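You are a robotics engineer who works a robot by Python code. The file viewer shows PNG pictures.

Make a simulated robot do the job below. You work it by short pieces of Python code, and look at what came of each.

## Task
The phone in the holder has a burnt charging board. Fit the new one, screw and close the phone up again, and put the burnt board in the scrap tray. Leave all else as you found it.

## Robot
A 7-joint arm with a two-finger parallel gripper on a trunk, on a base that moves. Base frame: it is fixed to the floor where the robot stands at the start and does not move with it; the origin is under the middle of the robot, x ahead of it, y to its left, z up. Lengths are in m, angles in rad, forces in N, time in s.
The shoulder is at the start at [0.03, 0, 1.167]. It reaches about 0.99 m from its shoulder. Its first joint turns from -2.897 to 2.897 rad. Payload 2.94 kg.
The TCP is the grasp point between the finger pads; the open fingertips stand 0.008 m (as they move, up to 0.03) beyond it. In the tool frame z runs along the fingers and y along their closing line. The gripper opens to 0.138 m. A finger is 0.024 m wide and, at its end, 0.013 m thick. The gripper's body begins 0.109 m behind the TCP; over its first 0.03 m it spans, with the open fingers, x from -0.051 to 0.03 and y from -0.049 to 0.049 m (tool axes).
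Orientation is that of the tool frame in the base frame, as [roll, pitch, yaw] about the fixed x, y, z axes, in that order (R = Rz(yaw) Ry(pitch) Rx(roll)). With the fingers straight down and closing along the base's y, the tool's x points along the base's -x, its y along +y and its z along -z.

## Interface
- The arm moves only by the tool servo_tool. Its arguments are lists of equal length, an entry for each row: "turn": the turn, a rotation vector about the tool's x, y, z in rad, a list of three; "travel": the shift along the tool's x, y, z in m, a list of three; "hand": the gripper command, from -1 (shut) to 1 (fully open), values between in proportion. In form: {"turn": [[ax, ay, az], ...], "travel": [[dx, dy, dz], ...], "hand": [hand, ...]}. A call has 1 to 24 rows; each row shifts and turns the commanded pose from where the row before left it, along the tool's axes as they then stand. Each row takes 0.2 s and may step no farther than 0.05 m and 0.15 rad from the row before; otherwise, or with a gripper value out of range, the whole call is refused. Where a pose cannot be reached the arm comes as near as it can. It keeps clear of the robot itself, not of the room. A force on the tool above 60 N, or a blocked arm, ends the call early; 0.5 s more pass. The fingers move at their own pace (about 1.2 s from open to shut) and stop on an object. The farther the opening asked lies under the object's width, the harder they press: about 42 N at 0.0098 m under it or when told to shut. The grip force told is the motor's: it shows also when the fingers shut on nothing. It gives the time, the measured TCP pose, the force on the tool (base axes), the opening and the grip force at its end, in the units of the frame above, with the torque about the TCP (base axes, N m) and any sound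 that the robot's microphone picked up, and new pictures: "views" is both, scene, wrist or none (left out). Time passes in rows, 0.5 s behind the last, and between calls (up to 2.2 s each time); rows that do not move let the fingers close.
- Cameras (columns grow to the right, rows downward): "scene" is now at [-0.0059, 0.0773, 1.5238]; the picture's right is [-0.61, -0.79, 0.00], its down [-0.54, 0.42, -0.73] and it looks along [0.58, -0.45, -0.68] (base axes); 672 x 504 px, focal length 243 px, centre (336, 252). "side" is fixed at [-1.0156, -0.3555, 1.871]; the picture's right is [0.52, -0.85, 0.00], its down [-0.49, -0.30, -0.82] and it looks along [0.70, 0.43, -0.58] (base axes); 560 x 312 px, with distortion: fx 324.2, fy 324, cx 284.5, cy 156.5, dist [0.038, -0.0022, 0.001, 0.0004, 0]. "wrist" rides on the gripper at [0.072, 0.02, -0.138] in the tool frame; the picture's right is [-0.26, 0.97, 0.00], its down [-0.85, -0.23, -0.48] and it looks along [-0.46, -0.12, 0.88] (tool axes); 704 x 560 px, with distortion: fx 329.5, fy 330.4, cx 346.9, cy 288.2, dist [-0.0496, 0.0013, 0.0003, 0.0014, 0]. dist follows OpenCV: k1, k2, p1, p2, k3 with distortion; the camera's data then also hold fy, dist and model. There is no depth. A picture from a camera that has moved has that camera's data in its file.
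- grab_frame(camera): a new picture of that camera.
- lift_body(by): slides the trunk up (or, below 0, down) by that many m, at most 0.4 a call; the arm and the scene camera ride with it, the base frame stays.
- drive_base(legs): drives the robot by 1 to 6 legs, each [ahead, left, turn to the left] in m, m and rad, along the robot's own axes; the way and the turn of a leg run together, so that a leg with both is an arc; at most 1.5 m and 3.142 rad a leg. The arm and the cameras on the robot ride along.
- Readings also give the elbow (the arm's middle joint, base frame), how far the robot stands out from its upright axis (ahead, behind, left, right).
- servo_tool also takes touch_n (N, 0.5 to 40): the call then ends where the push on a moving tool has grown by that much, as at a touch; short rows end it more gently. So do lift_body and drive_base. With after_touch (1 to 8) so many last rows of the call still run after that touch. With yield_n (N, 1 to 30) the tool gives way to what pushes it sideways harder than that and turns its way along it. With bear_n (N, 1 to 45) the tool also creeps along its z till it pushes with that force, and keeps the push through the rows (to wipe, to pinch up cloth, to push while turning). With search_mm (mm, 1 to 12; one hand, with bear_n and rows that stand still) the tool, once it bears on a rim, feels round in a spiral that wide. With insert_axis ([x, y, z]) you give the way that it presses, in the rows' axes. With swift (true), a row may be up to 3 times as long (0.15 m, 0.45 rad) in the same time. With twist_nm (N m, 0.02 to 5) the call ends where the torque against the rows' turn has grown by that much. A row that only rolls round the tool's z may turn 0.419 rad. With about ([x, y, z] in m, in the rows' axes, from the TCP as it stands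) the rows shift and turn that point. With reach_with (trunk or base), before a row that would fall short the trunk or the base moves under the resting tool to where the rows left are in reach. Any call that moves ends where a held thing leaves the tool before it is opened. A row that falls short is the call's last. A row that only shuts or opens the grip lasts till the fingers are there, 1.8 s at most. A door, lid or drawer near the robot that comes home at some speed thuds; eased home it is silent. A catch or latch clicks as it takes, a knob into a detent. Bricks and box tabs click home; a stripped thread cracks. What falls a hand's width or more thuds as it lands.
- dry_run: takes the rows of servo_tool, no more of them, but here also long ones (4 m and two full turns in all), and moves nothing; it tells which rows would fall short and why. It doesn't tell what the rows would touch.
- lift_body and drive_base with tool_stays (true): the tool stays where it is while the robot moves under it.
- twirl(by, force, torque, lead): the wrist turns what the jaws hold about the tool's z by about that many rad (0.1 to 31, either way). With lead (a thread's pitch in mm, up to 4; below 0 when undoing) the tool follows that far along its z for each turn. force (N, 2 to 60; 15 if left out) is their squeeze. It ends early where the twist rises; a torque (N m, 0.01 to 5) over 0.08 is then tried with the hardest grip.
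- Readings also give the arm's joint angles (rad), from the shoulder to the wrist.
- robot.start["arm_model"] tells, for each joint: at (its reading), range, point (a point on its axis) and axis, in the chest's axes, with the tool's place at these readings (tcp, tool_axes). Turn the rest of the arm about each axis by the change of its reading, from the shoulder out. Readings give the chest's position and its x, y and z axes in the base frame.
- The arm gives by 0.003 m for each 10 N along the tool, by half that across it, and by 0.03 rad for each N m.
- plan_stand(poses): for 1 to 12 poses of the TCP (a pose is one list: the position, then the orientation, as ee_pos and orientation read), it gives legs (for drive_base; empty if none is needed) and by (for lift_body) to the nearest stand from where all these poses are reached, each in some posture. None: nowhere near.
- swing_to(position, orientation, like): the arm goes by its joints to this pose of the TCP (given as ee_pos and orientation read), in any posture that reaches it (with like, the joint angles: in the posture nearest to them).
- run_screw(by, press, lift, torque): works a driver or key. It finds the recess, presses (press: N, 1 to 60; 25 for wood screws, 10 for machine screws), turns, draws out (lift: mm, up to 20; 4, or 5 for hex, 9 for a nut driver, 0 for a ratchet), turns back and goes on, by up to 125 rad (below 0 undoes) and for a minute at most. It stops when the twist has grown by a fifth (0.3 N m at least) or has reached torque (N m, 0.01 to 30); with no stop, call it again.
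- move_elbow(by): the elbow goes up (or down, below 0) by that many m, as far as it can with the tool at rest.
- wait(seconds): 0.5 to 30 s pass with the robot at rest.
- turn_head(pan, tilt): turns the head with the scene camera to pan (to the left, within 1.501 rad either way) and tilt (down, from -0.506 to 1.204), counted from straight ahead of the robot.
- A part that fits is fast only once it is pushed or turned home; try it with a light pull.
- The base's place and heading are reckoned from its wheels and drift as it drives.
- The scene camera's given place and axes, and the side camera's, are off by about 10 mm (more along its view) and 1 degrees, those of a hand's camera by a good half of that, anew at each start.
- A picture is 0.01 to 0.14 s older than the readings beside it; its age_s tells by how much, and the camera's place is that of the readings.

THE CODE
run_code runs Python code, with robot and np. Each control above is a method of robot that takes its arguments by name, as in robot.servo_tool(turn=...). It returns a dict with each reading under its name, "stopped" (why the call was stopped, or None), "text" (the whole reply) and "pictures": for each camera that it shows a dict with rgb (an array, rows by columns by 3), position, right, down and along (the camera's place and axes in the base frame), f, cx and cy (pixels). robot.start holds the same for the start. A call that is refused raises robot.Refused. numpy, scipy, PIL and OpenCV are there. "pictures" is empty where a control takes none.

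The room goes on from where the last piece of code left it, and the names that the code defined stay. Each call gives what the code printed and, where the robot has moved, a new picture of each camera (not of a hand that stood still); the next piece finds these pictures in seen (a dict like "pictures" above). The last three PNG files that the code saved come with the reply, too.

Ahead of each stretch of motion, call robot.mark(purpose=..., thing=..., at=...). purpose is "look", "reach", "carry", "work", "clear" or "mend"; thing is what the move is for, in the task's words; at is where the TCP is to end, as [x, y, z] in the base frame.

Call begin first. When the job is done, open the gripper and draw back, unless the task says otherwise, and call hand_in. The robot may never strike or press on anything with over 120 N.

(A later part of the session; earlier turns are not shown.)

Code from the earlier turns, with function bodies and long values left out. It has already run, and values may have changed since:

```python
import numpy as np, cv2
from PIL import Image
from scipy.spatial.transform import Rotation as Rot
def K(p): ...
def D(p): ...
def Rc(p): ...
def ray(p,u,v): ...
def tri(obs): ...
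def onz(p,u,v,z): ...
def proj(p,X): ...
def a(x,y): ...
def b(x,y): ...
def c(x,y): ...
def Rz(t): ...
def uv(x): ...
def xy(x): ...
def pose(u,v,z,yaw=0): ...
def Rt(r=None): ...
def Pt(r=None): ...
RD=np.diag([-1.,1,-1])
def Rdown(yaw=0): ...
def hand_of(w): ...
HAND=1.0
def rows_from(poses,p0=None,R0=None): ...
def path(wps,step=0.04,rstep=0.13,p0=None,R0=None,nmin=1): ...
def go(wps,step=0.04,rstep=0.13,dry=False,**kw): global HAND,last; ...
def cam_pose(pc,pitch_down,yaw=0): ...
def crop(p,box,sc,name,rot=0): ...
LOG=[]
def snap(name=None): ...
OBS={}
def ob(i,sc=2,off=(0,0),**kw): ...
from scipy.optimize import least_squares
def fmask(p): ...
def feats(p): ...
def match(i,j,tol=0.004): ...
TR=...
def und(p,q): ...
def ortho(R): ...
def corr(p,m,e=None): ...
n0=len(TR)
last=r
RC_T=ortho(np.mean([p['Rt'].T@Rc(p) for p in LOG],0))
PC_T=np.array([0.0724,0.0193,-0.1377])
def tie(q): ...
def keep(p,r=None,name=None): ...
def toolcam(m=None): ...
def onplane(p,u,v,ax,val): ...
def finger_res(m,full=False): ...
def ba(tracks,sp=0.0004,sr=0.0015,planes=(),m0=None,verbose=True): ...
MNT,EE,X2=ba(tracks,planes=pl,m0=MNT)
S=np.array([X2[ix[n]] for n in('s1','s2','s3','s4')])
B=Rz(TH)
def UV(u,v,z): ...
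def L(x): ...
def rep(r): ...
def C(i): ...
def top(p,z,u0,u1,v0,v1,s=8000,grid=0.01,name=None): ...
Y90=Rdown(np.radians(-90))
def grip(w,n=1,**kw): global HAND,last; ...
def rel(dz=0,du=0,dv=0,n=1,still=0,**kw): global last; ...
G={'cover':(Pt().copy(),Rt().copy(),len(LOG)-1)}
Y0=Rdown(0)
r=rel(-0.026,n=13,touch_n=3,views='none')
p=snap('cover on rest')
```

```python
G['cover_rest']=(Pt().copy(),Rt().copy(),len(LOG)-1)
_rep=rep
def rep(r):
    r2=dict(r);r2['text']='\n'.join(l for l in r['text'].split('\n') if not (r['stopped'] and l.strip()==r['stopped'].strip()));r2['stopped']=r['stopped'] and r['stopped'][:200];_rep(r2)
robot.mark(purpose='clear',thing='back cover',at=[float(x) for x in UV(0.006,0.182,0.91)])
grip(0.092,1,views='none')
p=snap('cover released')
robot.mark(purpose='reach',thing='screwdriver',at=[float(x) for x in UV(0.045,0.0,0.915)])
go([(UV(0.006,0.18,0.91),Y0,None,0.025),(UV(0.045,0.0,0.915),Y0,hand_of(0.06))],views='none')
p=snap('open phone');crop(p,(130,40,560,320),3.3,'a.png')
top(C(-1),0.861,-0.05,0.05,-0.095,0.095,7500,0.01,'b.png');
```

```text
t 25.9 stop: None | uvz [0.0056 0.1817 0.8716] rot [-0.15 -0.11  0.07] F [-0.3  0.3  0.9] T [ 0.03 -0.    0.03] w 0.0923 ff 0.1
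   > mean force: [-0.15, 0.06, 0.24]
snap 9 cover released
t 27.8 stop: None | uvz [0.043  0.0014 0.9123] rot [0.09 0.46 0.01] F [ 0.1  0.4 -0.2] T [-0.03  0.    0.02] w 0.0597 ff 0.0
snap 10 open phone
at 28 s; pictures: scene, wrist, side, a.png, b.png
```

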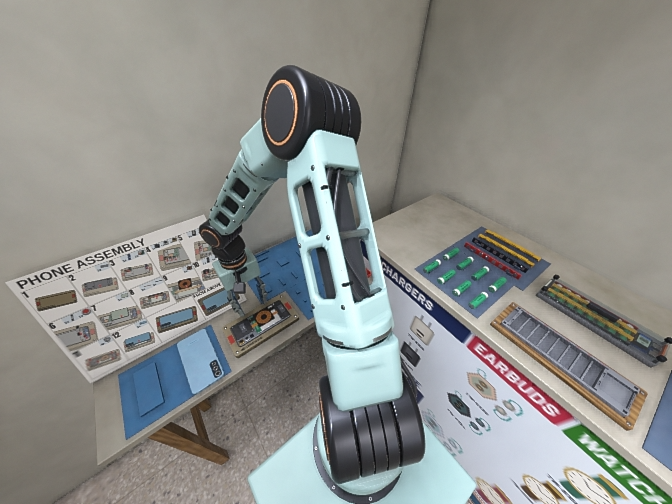

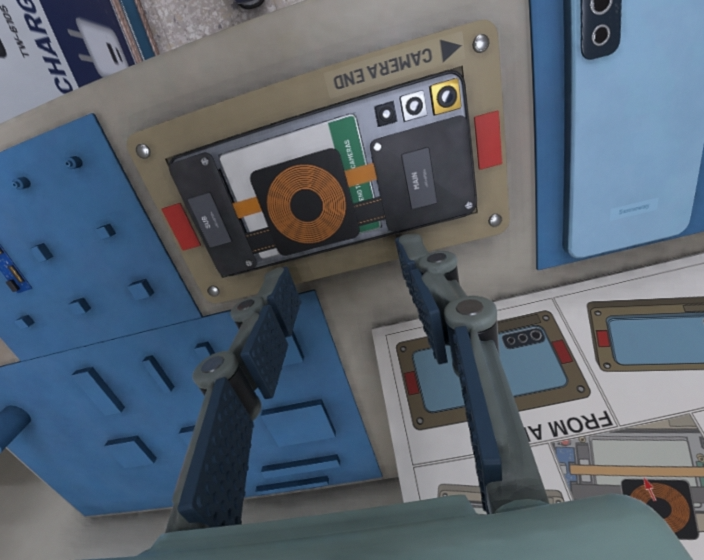

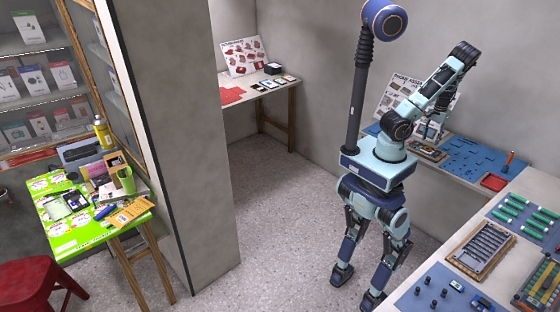

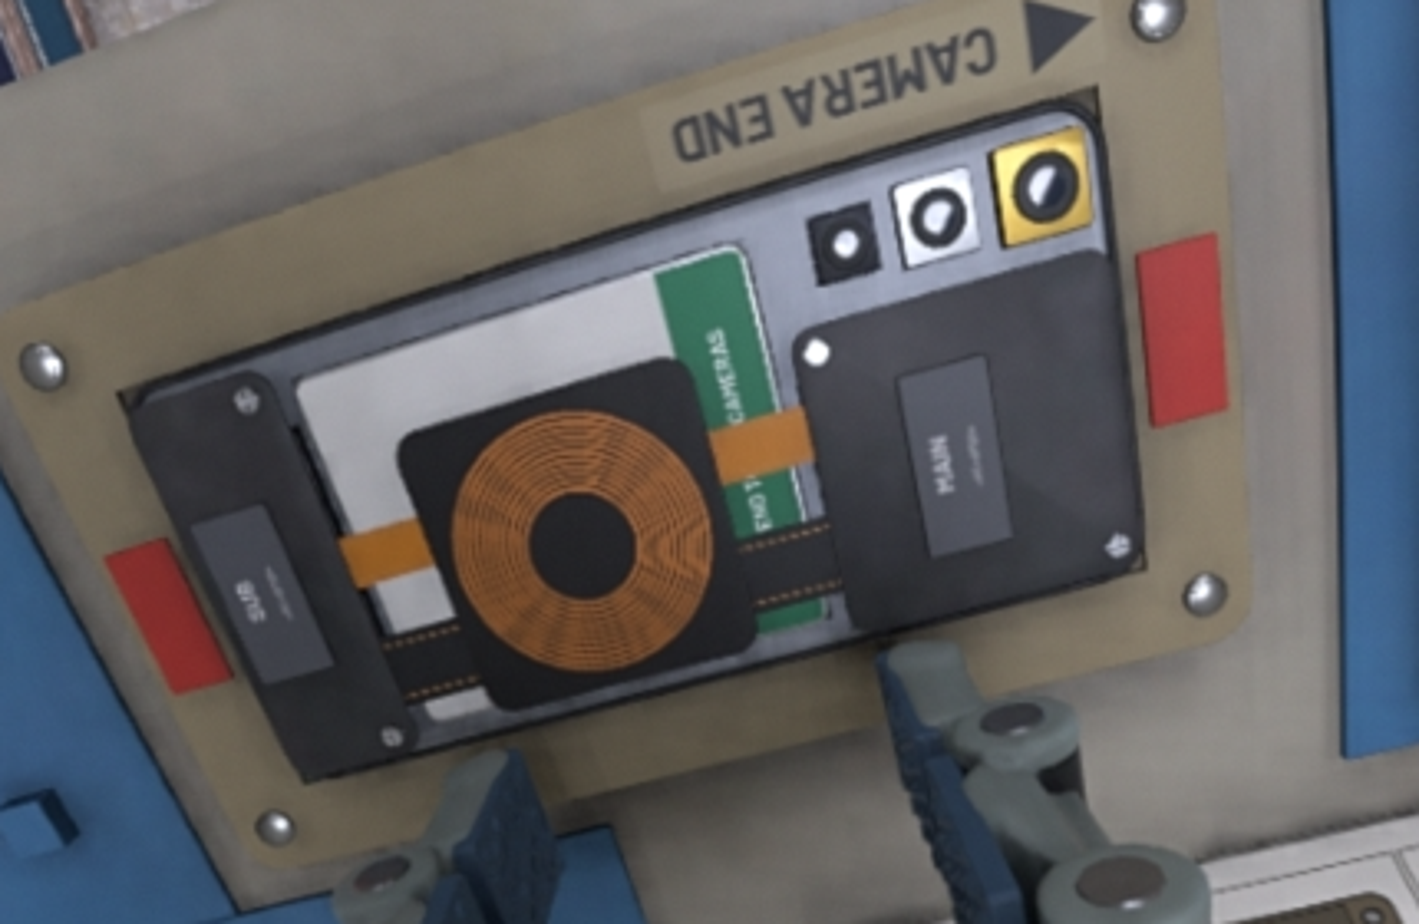

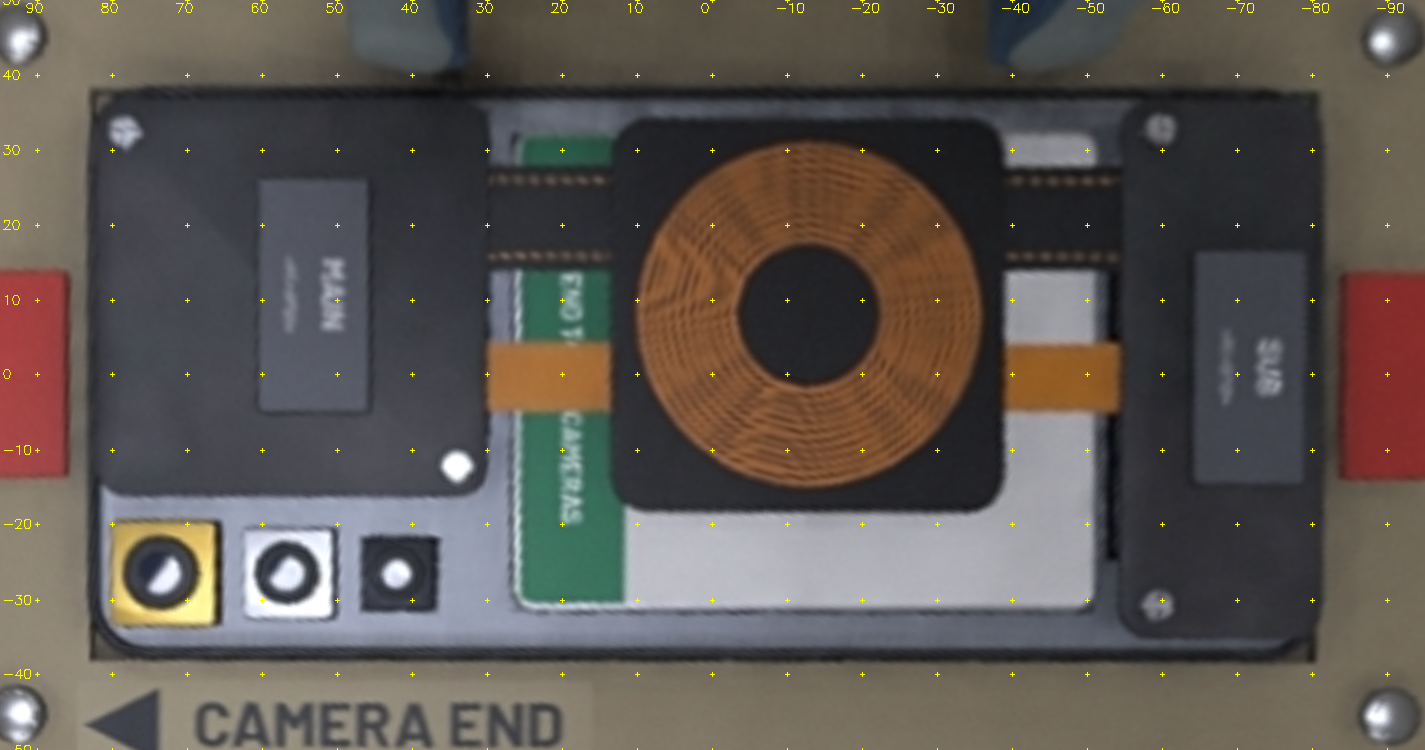

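```python
def gray(p):
    if 'g' not in p: p['g']=cv2.cvtColor(p['rgb'],cv2.COLOR_RGB2GRAY).astype('f4')
    return p['g']
def handmask(p):
    """True where the gripper may hide the scene"""
    tc=toolcam();w=p['w']/2;m=np.zeros((560,704),np.uint8)
    cv2.fillPoly(m,[np.array([(60,560),(150,525),(460,485),(640,485),(704,535),(704,560)])],1)
    zt=tipz(p['w'])
    for sg in(1,-1):
        for (z0,z1,t,hx) in[(zt+0.002,zt-0.04,0.018,0.015),(zt-0.03,zt-0.085,0.033,0.018)]:
            pts=[(x,sg*(w+y),z) for x in(-hx,hx) for y in(-0.002,t) for z in(z0,z1)]
            cv2.fillConvexPoly(m,cv2.convexHull(proj(tc,pts).astype('i4')),1)
        pts=[(x,sg*y,z) for x in(-.018,.018) for y,z in((w-.005,zt-.07),(w+.03,zt-.07),(0.005,-.11),(0.045,-.11))]
        cv2.fillConvexPoly(m,cv2.convexHull(proj(tc,pts).clip(-3000,3000).astype('i4')),1)
    return m>0
def tipz(w): return 0.0302-0.0642+np.sqrt(0.0642**2-max(w/2-0.0165,0)**2)
print([round(tipz(w),4) for w in(0,.03,.05,.08,.1,.138)])
# poster plane
Xl=np.array([L(x) for x in X2[:n0]]);sel=(Xl[:,2]>0.86)&(Xl[:,0]>0.09)&(Xl[:,1]>0)
A=np.c_[Xl[sel][:,1:],np.ones(sel.sum())];co=least_squares(lambda c:A@c-Xl[sel][:,0],[0,.3,-.2],loss='cauchy',f_scale=0.001).x;print('poster',co)
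PN=np.array([1,-co[0],-co[1]]);PN_=B@PN/np.linalg.norm(PN)
def surf(p,q):
    o,d=ray(p,*q);ol=L(o);dl=B.T@d
    t=(co[2]-PN@ol)/(PN@dl);x=ol+t*dl
    if t>0 and 0.85<x[2]<1.1 and 0.01<x[1]<0.42: return UV(*x),PN_,'poster'
    if dl[2]>-0.2: return None
    x=ol+dl*(0.856-ol[2])/dl[2]
    if abs(x[0])<0.052 and abs(x[1])<0.100: return (UV(*x),np.array([0,0,1.]),'holder') if (abs(x[0])>0.0415 or abs(x[1])>0.0855) else None
    x=ol+dl*(0.845-ol[2])/dl[2]
    if -0.085<x[0]<0.30 and -0.40<x[1]<0.38 and not(abs(x[0])<0.065 and abs(x[1])<0.107) and not (abs(x[1]-0.182)<0.052 and x[0]<0.1): return UV(*x),np.array([0,0,1.]),'mat'
MAP=[]
def addmap(i,mind=0.006,extra=None):
    p=C(i);g=gray(LOG[i]);m=(~handmask(p)).astype('u1');m=cv2.erode(m,np.ones((15,15),'u1'));m[:10]=0;m[-10:]=0;m[:,:10]=0;m[:,-10:]=0
    n=0
    for q in cv2.goodFeaturesToTrack(g,900,0.0015,7,mask=m,blockSize=5).reshape(-1,2):
        s_=(extra or surf)(p,q)
        if s_ is None: continue
        if s_[2]=='holder' and min(np.linalg.norm(s_[0][:2]-b_[:2]) for b_ in S)<0.0065: continue
        if any(np.linalg.norm(s_[0]-f['X'])<(mind*3 if s_[2]=='poster' else mind if s_[2]=='mat' else 0.003) for f in MAP): continue
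        MAP.append(dict(X=s_[0],n=s_[1],kind=s_[2],ref=i,q=q.astype(float),obs={i:q.astype(float)}));n+=1
    return n
def track(f,i,pc,hm,rad=7,h=8,thr=0.85):
    X=f['X'];c=(X-pc['position'])@Rc(pc)
    if c[2]<0.05 or np.hypot(c[0],c[1])/c[2]>1.45: return None
    q=proj(pc,X)[0];qi=np.round(q).astype(int);m=h+rad
    if not(m<=qi[0]<704-m and m<=qi[1]<560-m) or hm[qi[1]-h:qi[1]+h+1,qi[0]-h:qi[0]+h+1].any(): return None
    pr=C(f['ref']);n=f['n'];e1=np.cross(n,[0.3,1,0.1]);e1/=np.linalg.norm(e1);e2=np.cross(n,e1);P3=np.array([X,X+e1*0.002,X+e2*0.002])
    a_=proj(pc,P3);b_=proj(pr,P3);Am=(b_[1:]-b_[0]).T@np.linalg.inv((a_[1:]-a_[0]).T)
    sv=np.linalg.svd(Am)[1]
    if sv[0]>2.2 or sv[1]<0.42: return None
    M=np.c_[Am,f['q']-Am@[h,h]];T=cv2.warpAffine(gray(LOG[f['ref']]),M,(2*h+1,2*h+1),flags=cv2.INTER_CUBIC|cv2.WARP_INVERSE_MAP)
    Sx=gray(LOG[i])[qi[1]-m:qi[1]+m+1,qi[0]-m:qi[0]+m+1];r=cv2.matchTemplate(Sx,T,cv2.TM_CCOEFF_NORMED)
    y,x=np.unravel_index(r.argmax(),r.shape)
    if r[y,x]<thr or not(0<x<2*rad and 0<y<2*rad): return None
    gx=(r[y,x+1]-r[y,x-1])/2;gy=(r[y+1,x]-r[y-1,x])/2;Hs=np.array([[r[y,x+1]+r[y,x-1]-2*r[y,x],(r[y+1,x+1]+r[y-1,x-1]-r[y+1,x-1]-r[y-1,x+1])/4],[0,r[y+1,x]+r[y-1,x]-2*r[y,x]]]);Hs[1,0]=Hs[0,1]
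    ev=np.linalg.eigvalsh(-Hs)
    if ev[0]<0.008 or ev[0]<0.08*ev[1]: return None
    dd=-np.linalg.solve(Hs,[gx,gy])
    if np.abs(dd).max()>1: return None
    return qi+np.array([x-rad,y-rad])+dd
for i in(10,2,1,3): print(addmap(i))
VW=[0,1,2,3,4,6,7,8,10]
for i in VW:
    pc=C(i);hm=handmask(pc);n=0
    for f in MAP:
        if i==f['ref']: continue
        q=track(f,i,pc,hm,rad=9)
        if q is not None: f['obs'][i]=q;n+=1
    print(i,n,end=' | ')
im=LOG[10]['rgb'].copy();im[handmask(LOG[10])]//=2
for f in MAP:
    if 10 in f['obs']: cv2.circle(im,tuple(int(x) for x in f['obs'][10]),2,(255,0,0) if len(f['obs'])<3 else (0,255,0),-1)
Image.fromarray(im).resize((1408,1120)).save('a.png')
```

```text
[np.float64(0.0302), np.float64(0.0302), np.float64(0.0296), np.float64(0.0257), np.float64(0.0208), np.float64(0.003)]
poster [ 0.0072  0.5705 -0.3714]
127
95
95
49
0 35 | 1 96 | 2 48 | 3 31 | 4 35 | 6 24 | 7 42 | 8 39 | 10 11 |
at 28 s; pictures: a.png
```

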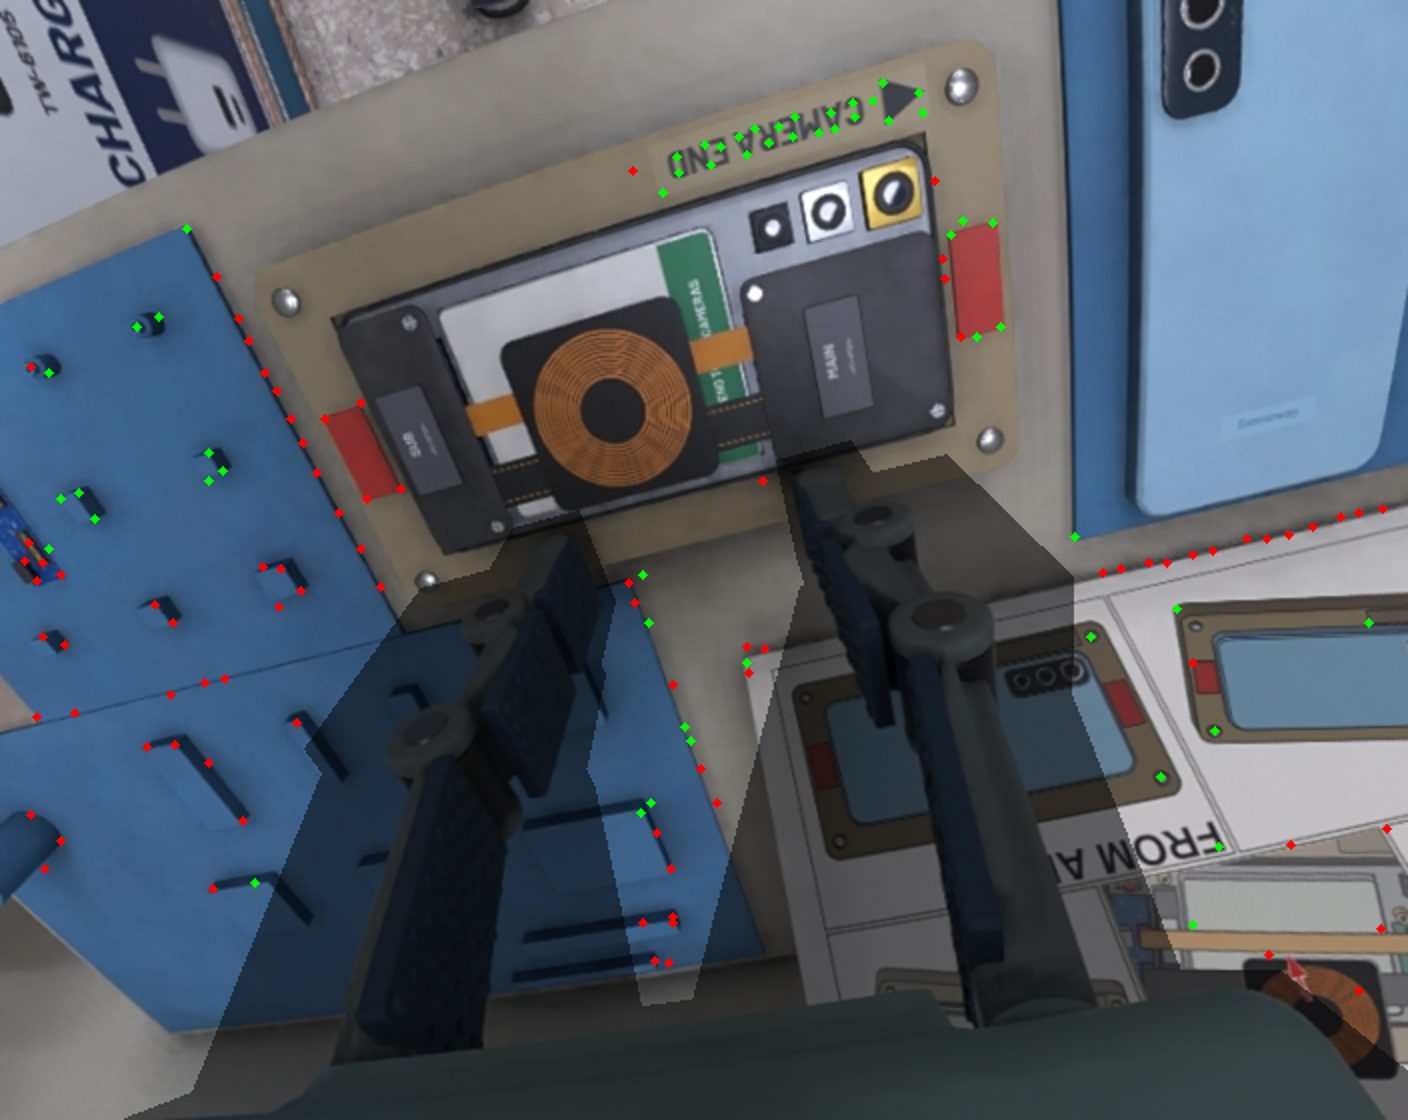

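```python
q=LOG[10];print(L(q['raw'][0]-q['raw'][1]@RC_T.T@PC_T))
q['Pt']=UV(0.045,0,0.915)*0.5+0.5*(q['raw'][0]-q['raw'][1]@RC_T.T@PC_T);q['Rt']=ortho(Y0+q['raw'][1]@RC_T.T);tie(q)
def runba(views):
    global MNT
    F=[f for f in MAP if len([i for i in f['obs'] if i in views])>=2]
    def ang(t):
        d=[ray(LOG[i],*q)[1] for i,q in t.items()];return max(np.arccos(np.clip(a_@b_,-1,1)) for a_ in d for b_ in d)
    F=[f for f in F if ang({i:q for i,q in f['obs'].items() if i in views})>0.06]
    tr=[{i:q for i,q in f['obs'].items() if i in views} for f in F]
    hold=[k for k,f in enumerate(F) if f['kind']=='holder' and L(f['X'])[0]<-0.041]
    far=[t for x,t in TR if x[2]<0.8][::6]
    ex=[OBS[n] for n in('s1','s2','s3','s4')];k0=len(tr)+len(far)
    MNT,E,X=ba(tr+far+ex,planes=[hold,list(range(k0,k0+4))],m0=MNT);EE.update(E)
    for f,x in zip(F,X):
        e=[np.linalg.norm(proj(C(i),x)[0]-q) for i,q in f['obs'].items() if i in views]
        f['ok']=len(e)>=3 and np.median(e)<0.35 and max(e)<1.0 and np.linalg.norm(x-f['X'])<0.02
        if np.median(e)<0.6 and np.linalg.norm(x-f['X'])<0.02: f['X']=x
    print('bolts',[L(x) for x in X[k0:]],'good',sum(f.get('ok',0) for f in MAP));return X[k0:]
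def retrack(views,rad=5):
    for i in views:
        pc=C(i);hm=handmask(pc);n=0
        for f in MAP:
            if i==f['ref']: continue
            f['obs'].pop(i,None);q=track(f,i,pc,hm,rad=rad)
            if q is not None: f['obs'][i]=q;n+=1
        print(i,n,end=' | ')
    print()
retrack([10],9);runba(VW);retrack(VW,8);Sb=runba(VW)
for i in VW: print(i,EE[i]*1000)
crop(LOG[10],(240,215,460,330),6,'a.png');crop(LOG[6],(230,215,450,330),6,'b.png')
```

```text
[0.0428 0.001  0.911 ]
10 12 | 
mount [-0.002  -0.0047  0.0028  0.0021 -0.0038 -0.0012] sd [0.0009 0.0009 0.0011 0.0002 0.0004 0.0006] z [0.8563 0.8565] med err 0.096 cost 289.9 
cam in tool [ 0.0756  0.0223 -0.1369] {0.0998: array([0.0208, 0.0119]), 0.138: array([0.0057, 0.0118])}
bolts [array([-0.0459,  0.0937,  0.8565]), array([0.046 , 0.0932, 0.8565]), array([-0.0463, -0.0918,  0.8565]), array([ 0.0454, -0.0921,  0.8565])] good 68
0 33 | 1 95 | 2 49 | 3 31 | 4 34 | 6 22 | 7 41 | 8 41 | 10 11 | 
mount [-0.0018 -0.0047  0.0027  0.0021 -0.0038 -0.0011] sd [0.0009 0.0009 0.0011 0.0002 0.0004 0.0006] z [0.8563 0.8564] med err 0.094 cost 269.9 
cam in tool [ 0.0756  0.0223 -0.1369] {0.0998: array([0.0208, 0.0119]), 0.138: array([0.0058, 0.0118])}
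bolts [array([-0.0459,  0.0937,  0.8564]), array([0.046 , 0.0932, 0.8564]), array([-0.0462, -0.0918,  0.8564]), array([ 0.0454, -0.0921,  0.8564])] good 68
0 [-1.6795  0.0261 -0.4853 -0.2028 -0.078   0.3977]
1 [ 1.1293 -3.159  -1.5999 -0.2161 -1.3961 -0.2981]
2 [-1.0337  0.1117 -1.472   0.3335  0.1895  0.0185]
3 [ 0.3286  0.7814 -0.4375 -0.0559  0.6746  0.4209]
4 [-0.5366 -1.3197  0.7891  0.5855 -0.5213  0.4942]
6 [-0.7402 -0.9063  0.254   0.1929  0.1276  0.0066]
7 [-1.3382  1.6018  0.4427 -0.0584  0.8073 -0.5321]
8 [ 0.7676  1.7464 -0.6207 -0.4894 -0.2673 -0.1486]
10 [ 0.9686  2.5752  0.7384 -0.0897  0.464  -0.3591]
at 28 s; pictures: a.png, b.png
```

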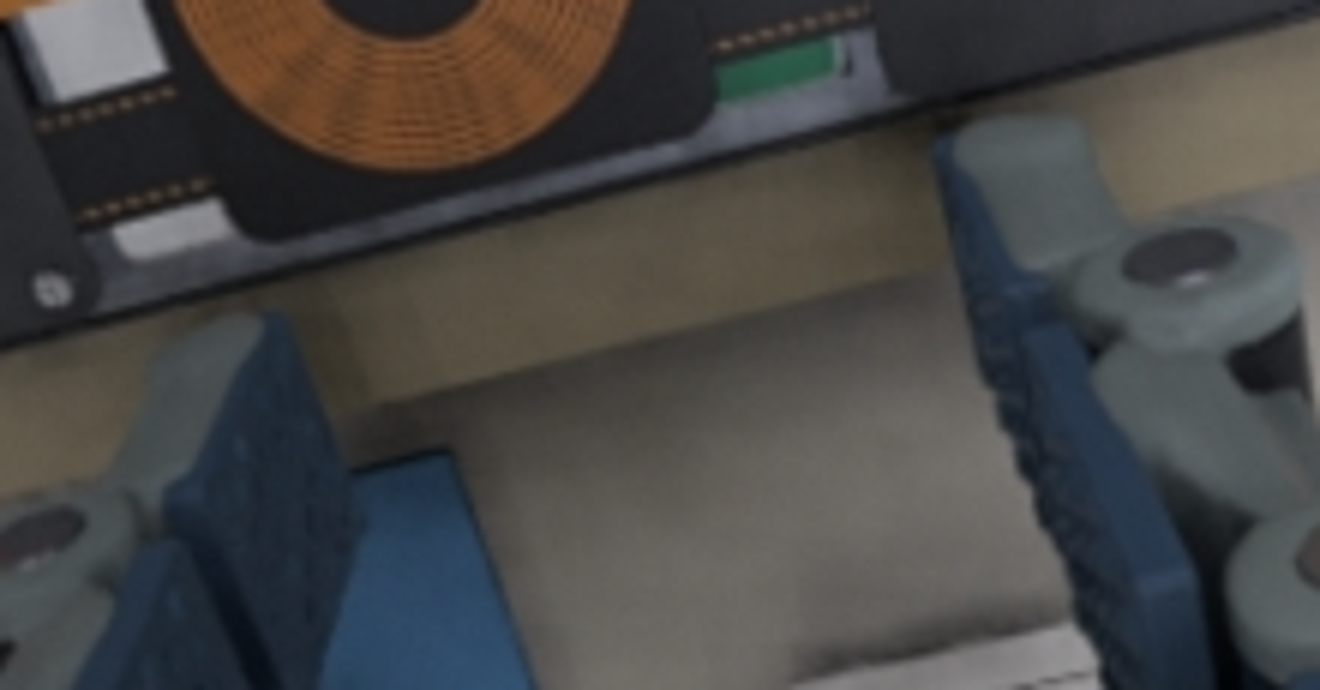

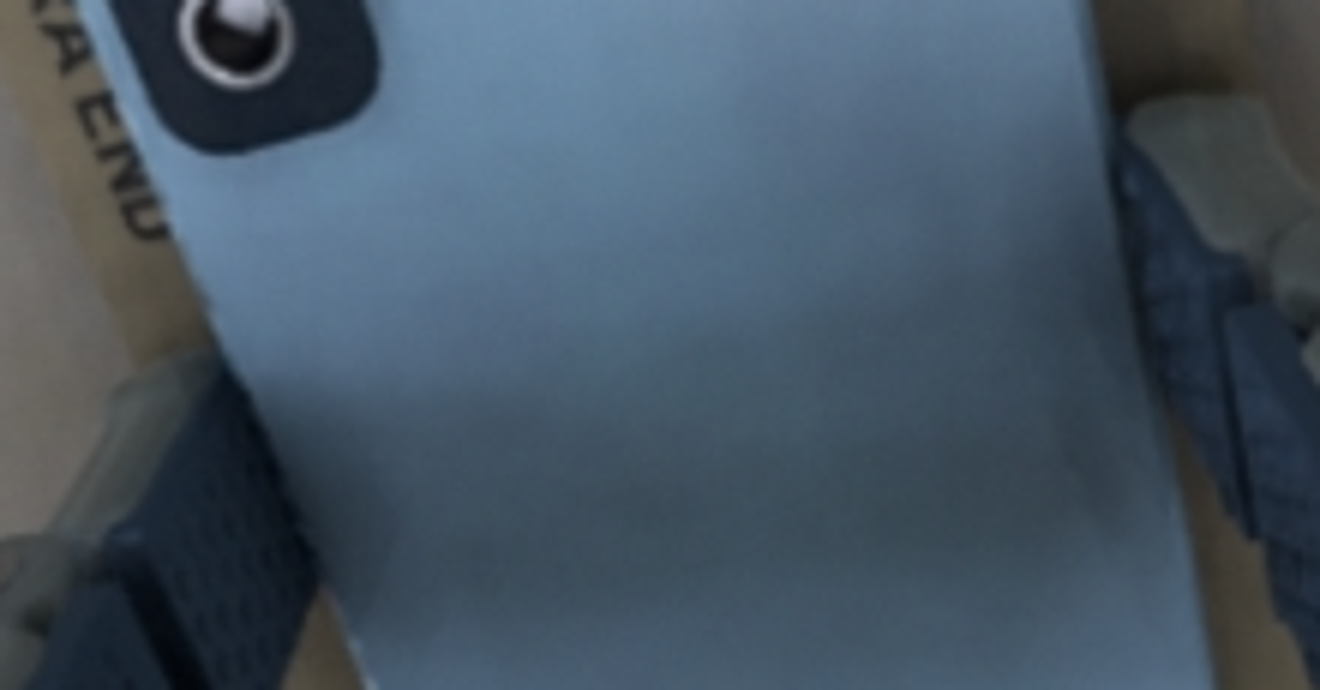

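```python
def localize(i,rad=7,verbose=True,excl=None):
    i%=len(LOG);p=LOG[i];hm=handmask(p)
    if excl is not None: hm=hm|excl
    EE.pop(i,None)
    for it in range(2):
        pc=C(i);M=[]
        for f in MAP:
            f['obs'].pop(i,None) if f['ref']!=i else None
            q=track(f,i,pc,hm,rad=rad if it==0 else 3) if f['ref']!=i else f['q']
            if q is not None:
                f['obs'][i]=q
                if f.get('ok'): M.append((f['X'],q))
        if len(M)<3: print('  localize: too few',len(M));return
        X=np.array([m[0] for m in M]);Q=np.array([m[1] for m in M])
        wt=1/np.sqrt(0.25**2+(0.0002*330/np.linalg.norm(X-pc['position'],axis=1))**2)
        def res(e,c=1.0):
            d=(proj(corr(p,MNT,e),X)-Q)*wt[:,None];en=np.linalg.norm(d,axis=1)/c;f=np.sqrt(np.log1p(en**2)/(en**2+1e-12))
            dt=e[3:]+np.cross(e[:3],p['Pt']-p['position'])
            return np.r_[(d*f[:,None]).ravel(),e[:3]/0.0018,dt/0.0005]
        e=least_squares(res,np.zeros(6),x_scale=1e-3,args=(5.,)).x;e=least_squares(res,e,x_scale=1e-3).x;EE[i]=e
    er=np.linalg.norm(proj(C(i),X)-Q,axis=1);P_,R_=fused(i)
    if verbose: print('  loc n=%d med %.2f'%(len(M),np.median(er)),'TCP',L(P_),'d(mm)',(uv(P_-p['Pt'])*1000).round(2),'rot',np.degrees(Rot.from_matrix(B.T@R_@RD).as_euler('xyz')).round(2))
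def fused(i):
    i%=len(LOG);p=LOG[i];e=EE.get(i,np.zeros(6));c=C(i);tc=toolcam()
    R=Rc(c)@Rc(tc).T;return c['position']-R@tc['position'],R
CUR=None
def snap(name=None,loc=True,excl=None):
    global CUR
    r=robot.grab_frame(camera='wrist');i=keep(r['pictures']['wrist'],name=name);print('snap',i,name)
    if loc: localize(i,excl=excl);CUR=(last['clock'],)+fused(i)
    return C(i)
def cur():
    if CUR and CUR[0]==last['clock']: return CUR[1],CUR[2]
    return Pt(),Rt()
def go(wps,step=0.04,rstep=0.13,dry=False,ease=True,views='none',**kw):
    global last,HAND
    p0,R0=cur();ps,H=path(wps,step,rstep,p0,R0)
    if ease:
        pa,Ra=ps[-2] if len(ps)>1 else (p0,R0);pb,Rb=ps[-1];rv=Rot.from_matrix(Ra.T@Rb).as_rotvec()
        if np.linalg.norm(pb-pa)>0.015 or np.linalg.norm(rv)>0.06:
            ps.insert(-1,(pa+(pb-pa)*0.72,Ra@Rot.from_rotvec(rv*0.72).as_matrix()));H.insert(-1,H[-1])
    T,V=rows_from(ps,p0,R0)
    if dry: print(len(T),robot.dry_run(turn=T[:24],travel=V[:24],hand=H[:24])['text']);return
    for i in range(0,len(T),24):
        r=robot.servo_tool(turn=T[i:i+24],travel=V[i:i+24],hand=[float(x) for x in H[i:i+24]],views=views,**kw);last=r;HAND=H[min(i+23,len(H)-1)]
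        rep(r)
        if r['stopped']: break
    return r
localize(10);CUR=(last['clock'],)+fused(10)
tc=toolcam()
for nm,w,q in [('Ln',.0597,(240+283/6-.5,215+312/6-.5)),('Lf',.0597,(240+368/6-.5,215+515/6-.5)),('Rn',-.0597,(240+932/6-.5,215+140/6-.5))]: print(nm,onplane(tc,*q,1,-w/2),onplane(tc,*q,0,0.0119 if nm[1]=='n' else -0.0119))
robot.mark(purpose='reach',thing='screwdriver',at=[float(x) for x in UV(0.05,-0.20,0.935)])
go([(UV(0.05,-0.20,0.935),Y0,hand_of(0.05))])
p=snap('mat');crop(p,(0,0,704,560),2,'a.png')
```

```text
loc n=45 med 0.09 TCP [0.0431 0.001  0.9123] d(mm) [-0.78  0.53 -0.66] rot [0.01 0.37 0.07]
Ln [ 0.012  -0.0298  0.0263] [ 0.0119 -0.0299  0.0265]
Lf [-0.011  -0.0298  0.0276] [-0.0119 -0.0304  0.0294]
Rn [0.0159 0.0299 0.0174] [0.0119 0.0304 0.0277]
t 29.9 stop: None | uvz [ 0.0515 -0.201   0.9379] rot [ 0.21 -0.4   0.19] F [-0.1  0.3  0.3] T [ 0.    0.03 -0.02] w 0.0497 ff 0.1
snap 11 mat
  localize: too few 2
at 30 s; pictures: scene, wrist, side, a.png
```

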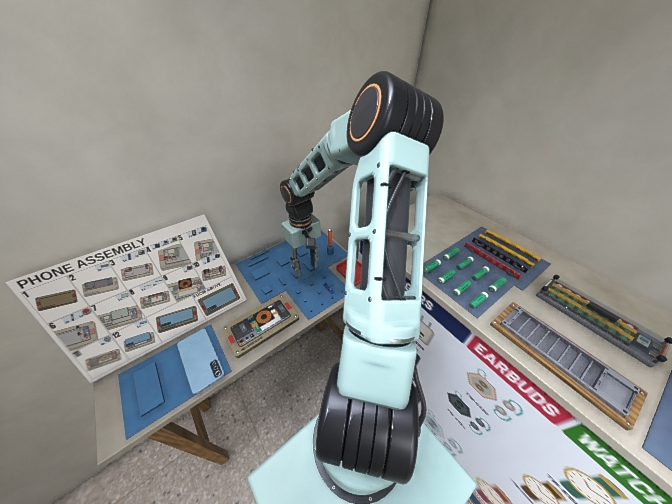

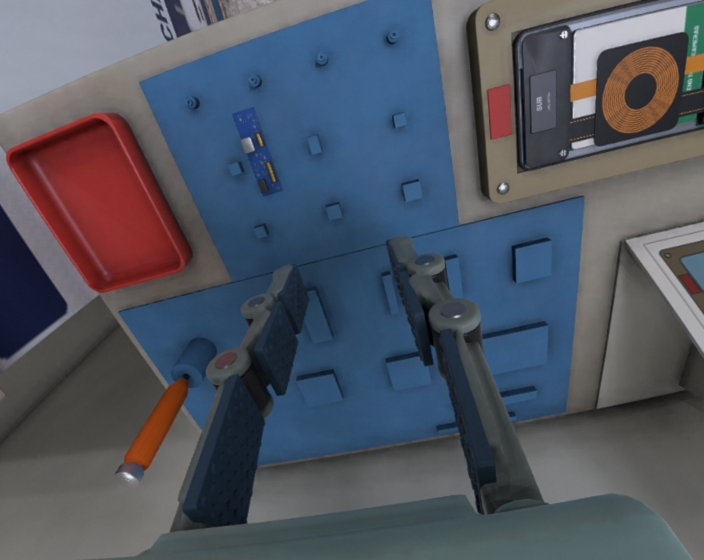

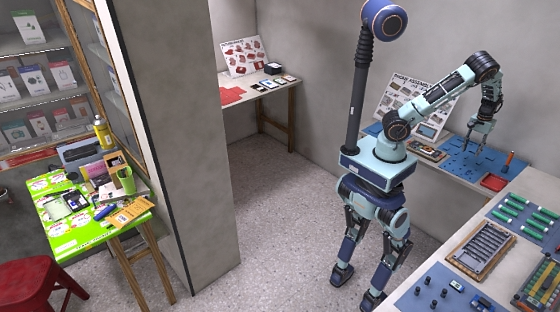

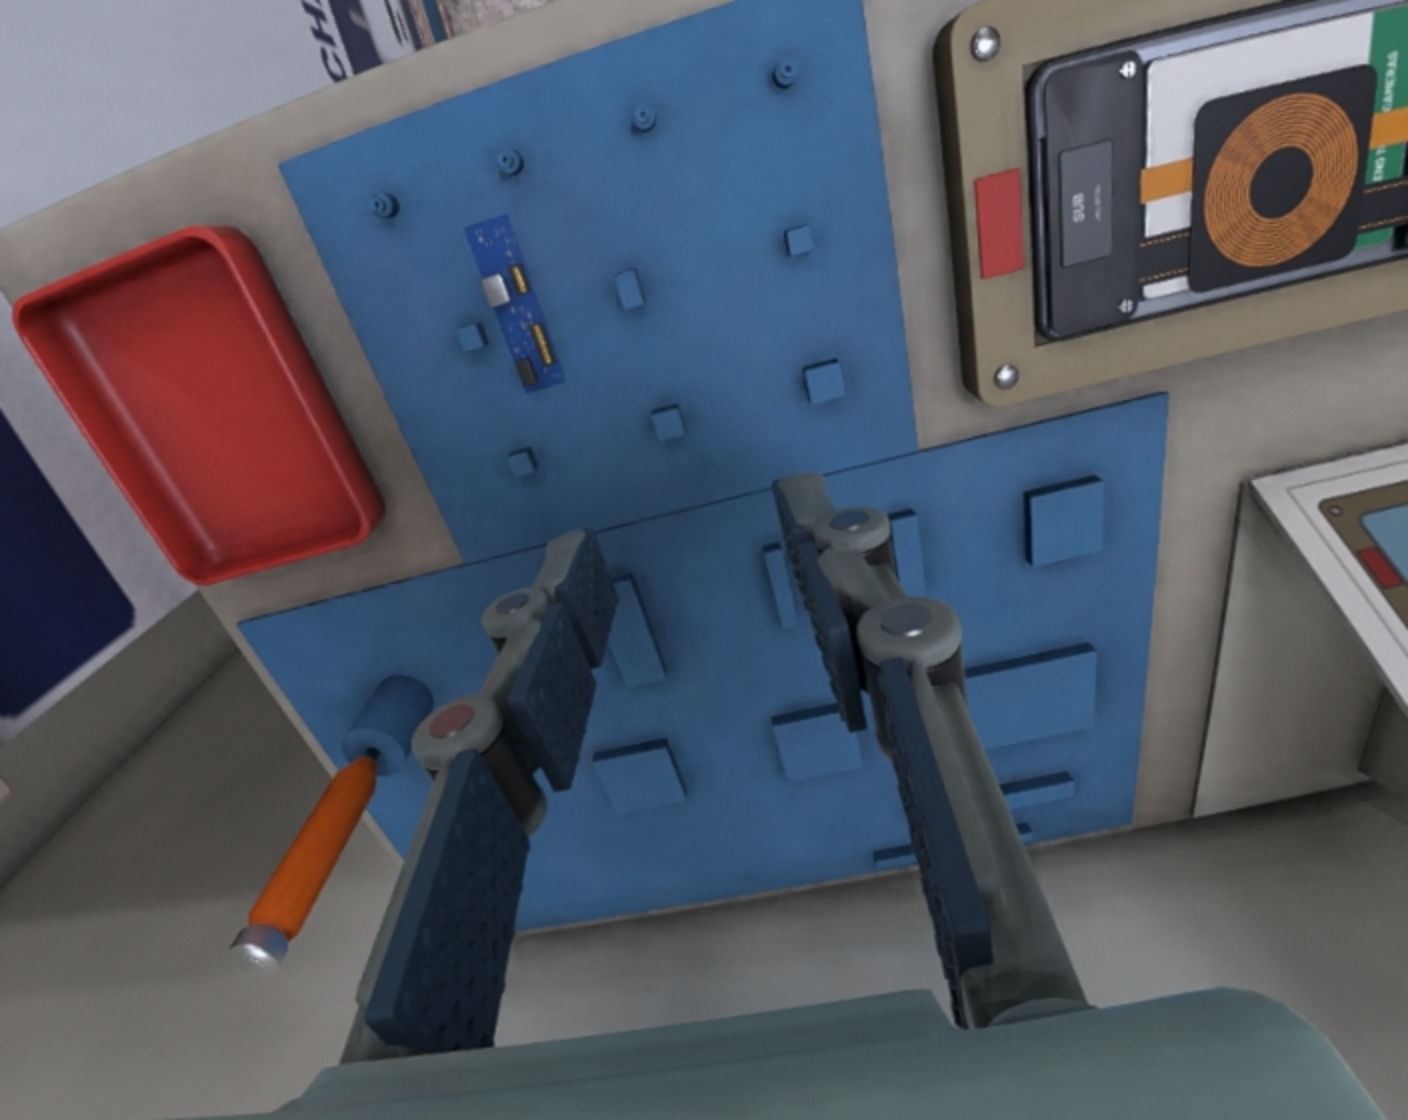

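```python
pc=C(11)
ob(10,s1=(961,86),s2=(990,440),s3=(286,301),s4=(426,580));ob(11,s3=(985,43),s4=(1005,376))
def surf2(p,q):
    s_=surf(p,q)
    if s_ is None: return None
    x=L(s_[0])
    if s_[2]=='mat' and (x[1]<-0.295 and x[0]<0.06 or x[1]<-0.31 and 0.09<x[0] or (-0.248<x[1]<-0.218 and -0.05<x[0]<0.02)): return None
    return s_
MAP[:]=[f for f in MAP if len(f['obs'])>=2 or f['kind']=='holder']
MAP[:]=[f for f in MAP if f['kind']!='mat' or surf2(C(f['ref']),f['q']) is not None]
print(addmap(11,0.003,surf2))
VW=[0,1,2,3,4,6,7,8,10,11];retrack(VW,8);Sb=runba(VW);retrack(VW,6);Sb=runba(VW);print(EE[11]*1000)
crop(LOG[11],(170,20,420,210),5.5,'a.png');crop(LOG[11],(100,325,235,500),6,'b.png')
top(C(11),0.848,-0.08,0.07,-0.29,-0.11,7500,0.01,'c.png');
```

```text
96
0 35 | 1 95 | 2 51 | 3 32 | 4 37 | 6 25 | 7 42 | 8 41 | 10 12 | 11 6 | 
mount [-0.0018 -0.0053  0.0027  0.0022 -0.0038 -0.0011] sd [0.0009 0.0008 0.0009 0.0002 0.0004 0.0006] z [0.856  0.8561] med err 0.102 cost 283.6 
cam in tool [ 0.0755  0.0225 -0.1369] {0.0998: array([0.0208, 0.0119]), 0.138: array([0.0058, 0.0118])}
bolts [array([-0.0459,  0.0937,  0.8561]), array([0.0461, 0.0932, 0.8561]), array([-0.0465, -0.0923,  0.8561]), array([ 0.0454, -0.0927,  0.8561])] good 72
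0 35 | 1 98 | 2 52 | 3 32 | 4 37 | 6 27 | 7 41 | 8 40 | 10 12 | 11 6 | 
mount [-0.0018 -0.0053  0.0027  0.0022 -0.0038 -0.0011] sd [0.0009 0.0008 0.0009 0.0002 0.0004 0.0006] z [0.856  0.8561] med err 0.102 cost 288.6 
cam in tool [ 0.0755  0.0225 -0.1369] {0.0998: array([0.0208, 0.0119]), 0.138: array([0.0058, 0.0118])}
bolts [array([-0.0459,  0.0937,  0.8561]), array([0.0461, 0.0932, 0.8561]), array([-0.0465, -0.0923,  0.8561]), array([ 0.0454, -0.0927,  0.8561])] good 72
[-1.0291 -0.6385  1.9203 -0.0123  0.1976  0.0563]
at 30 s; pictures: a.png, b.png, c.png
```

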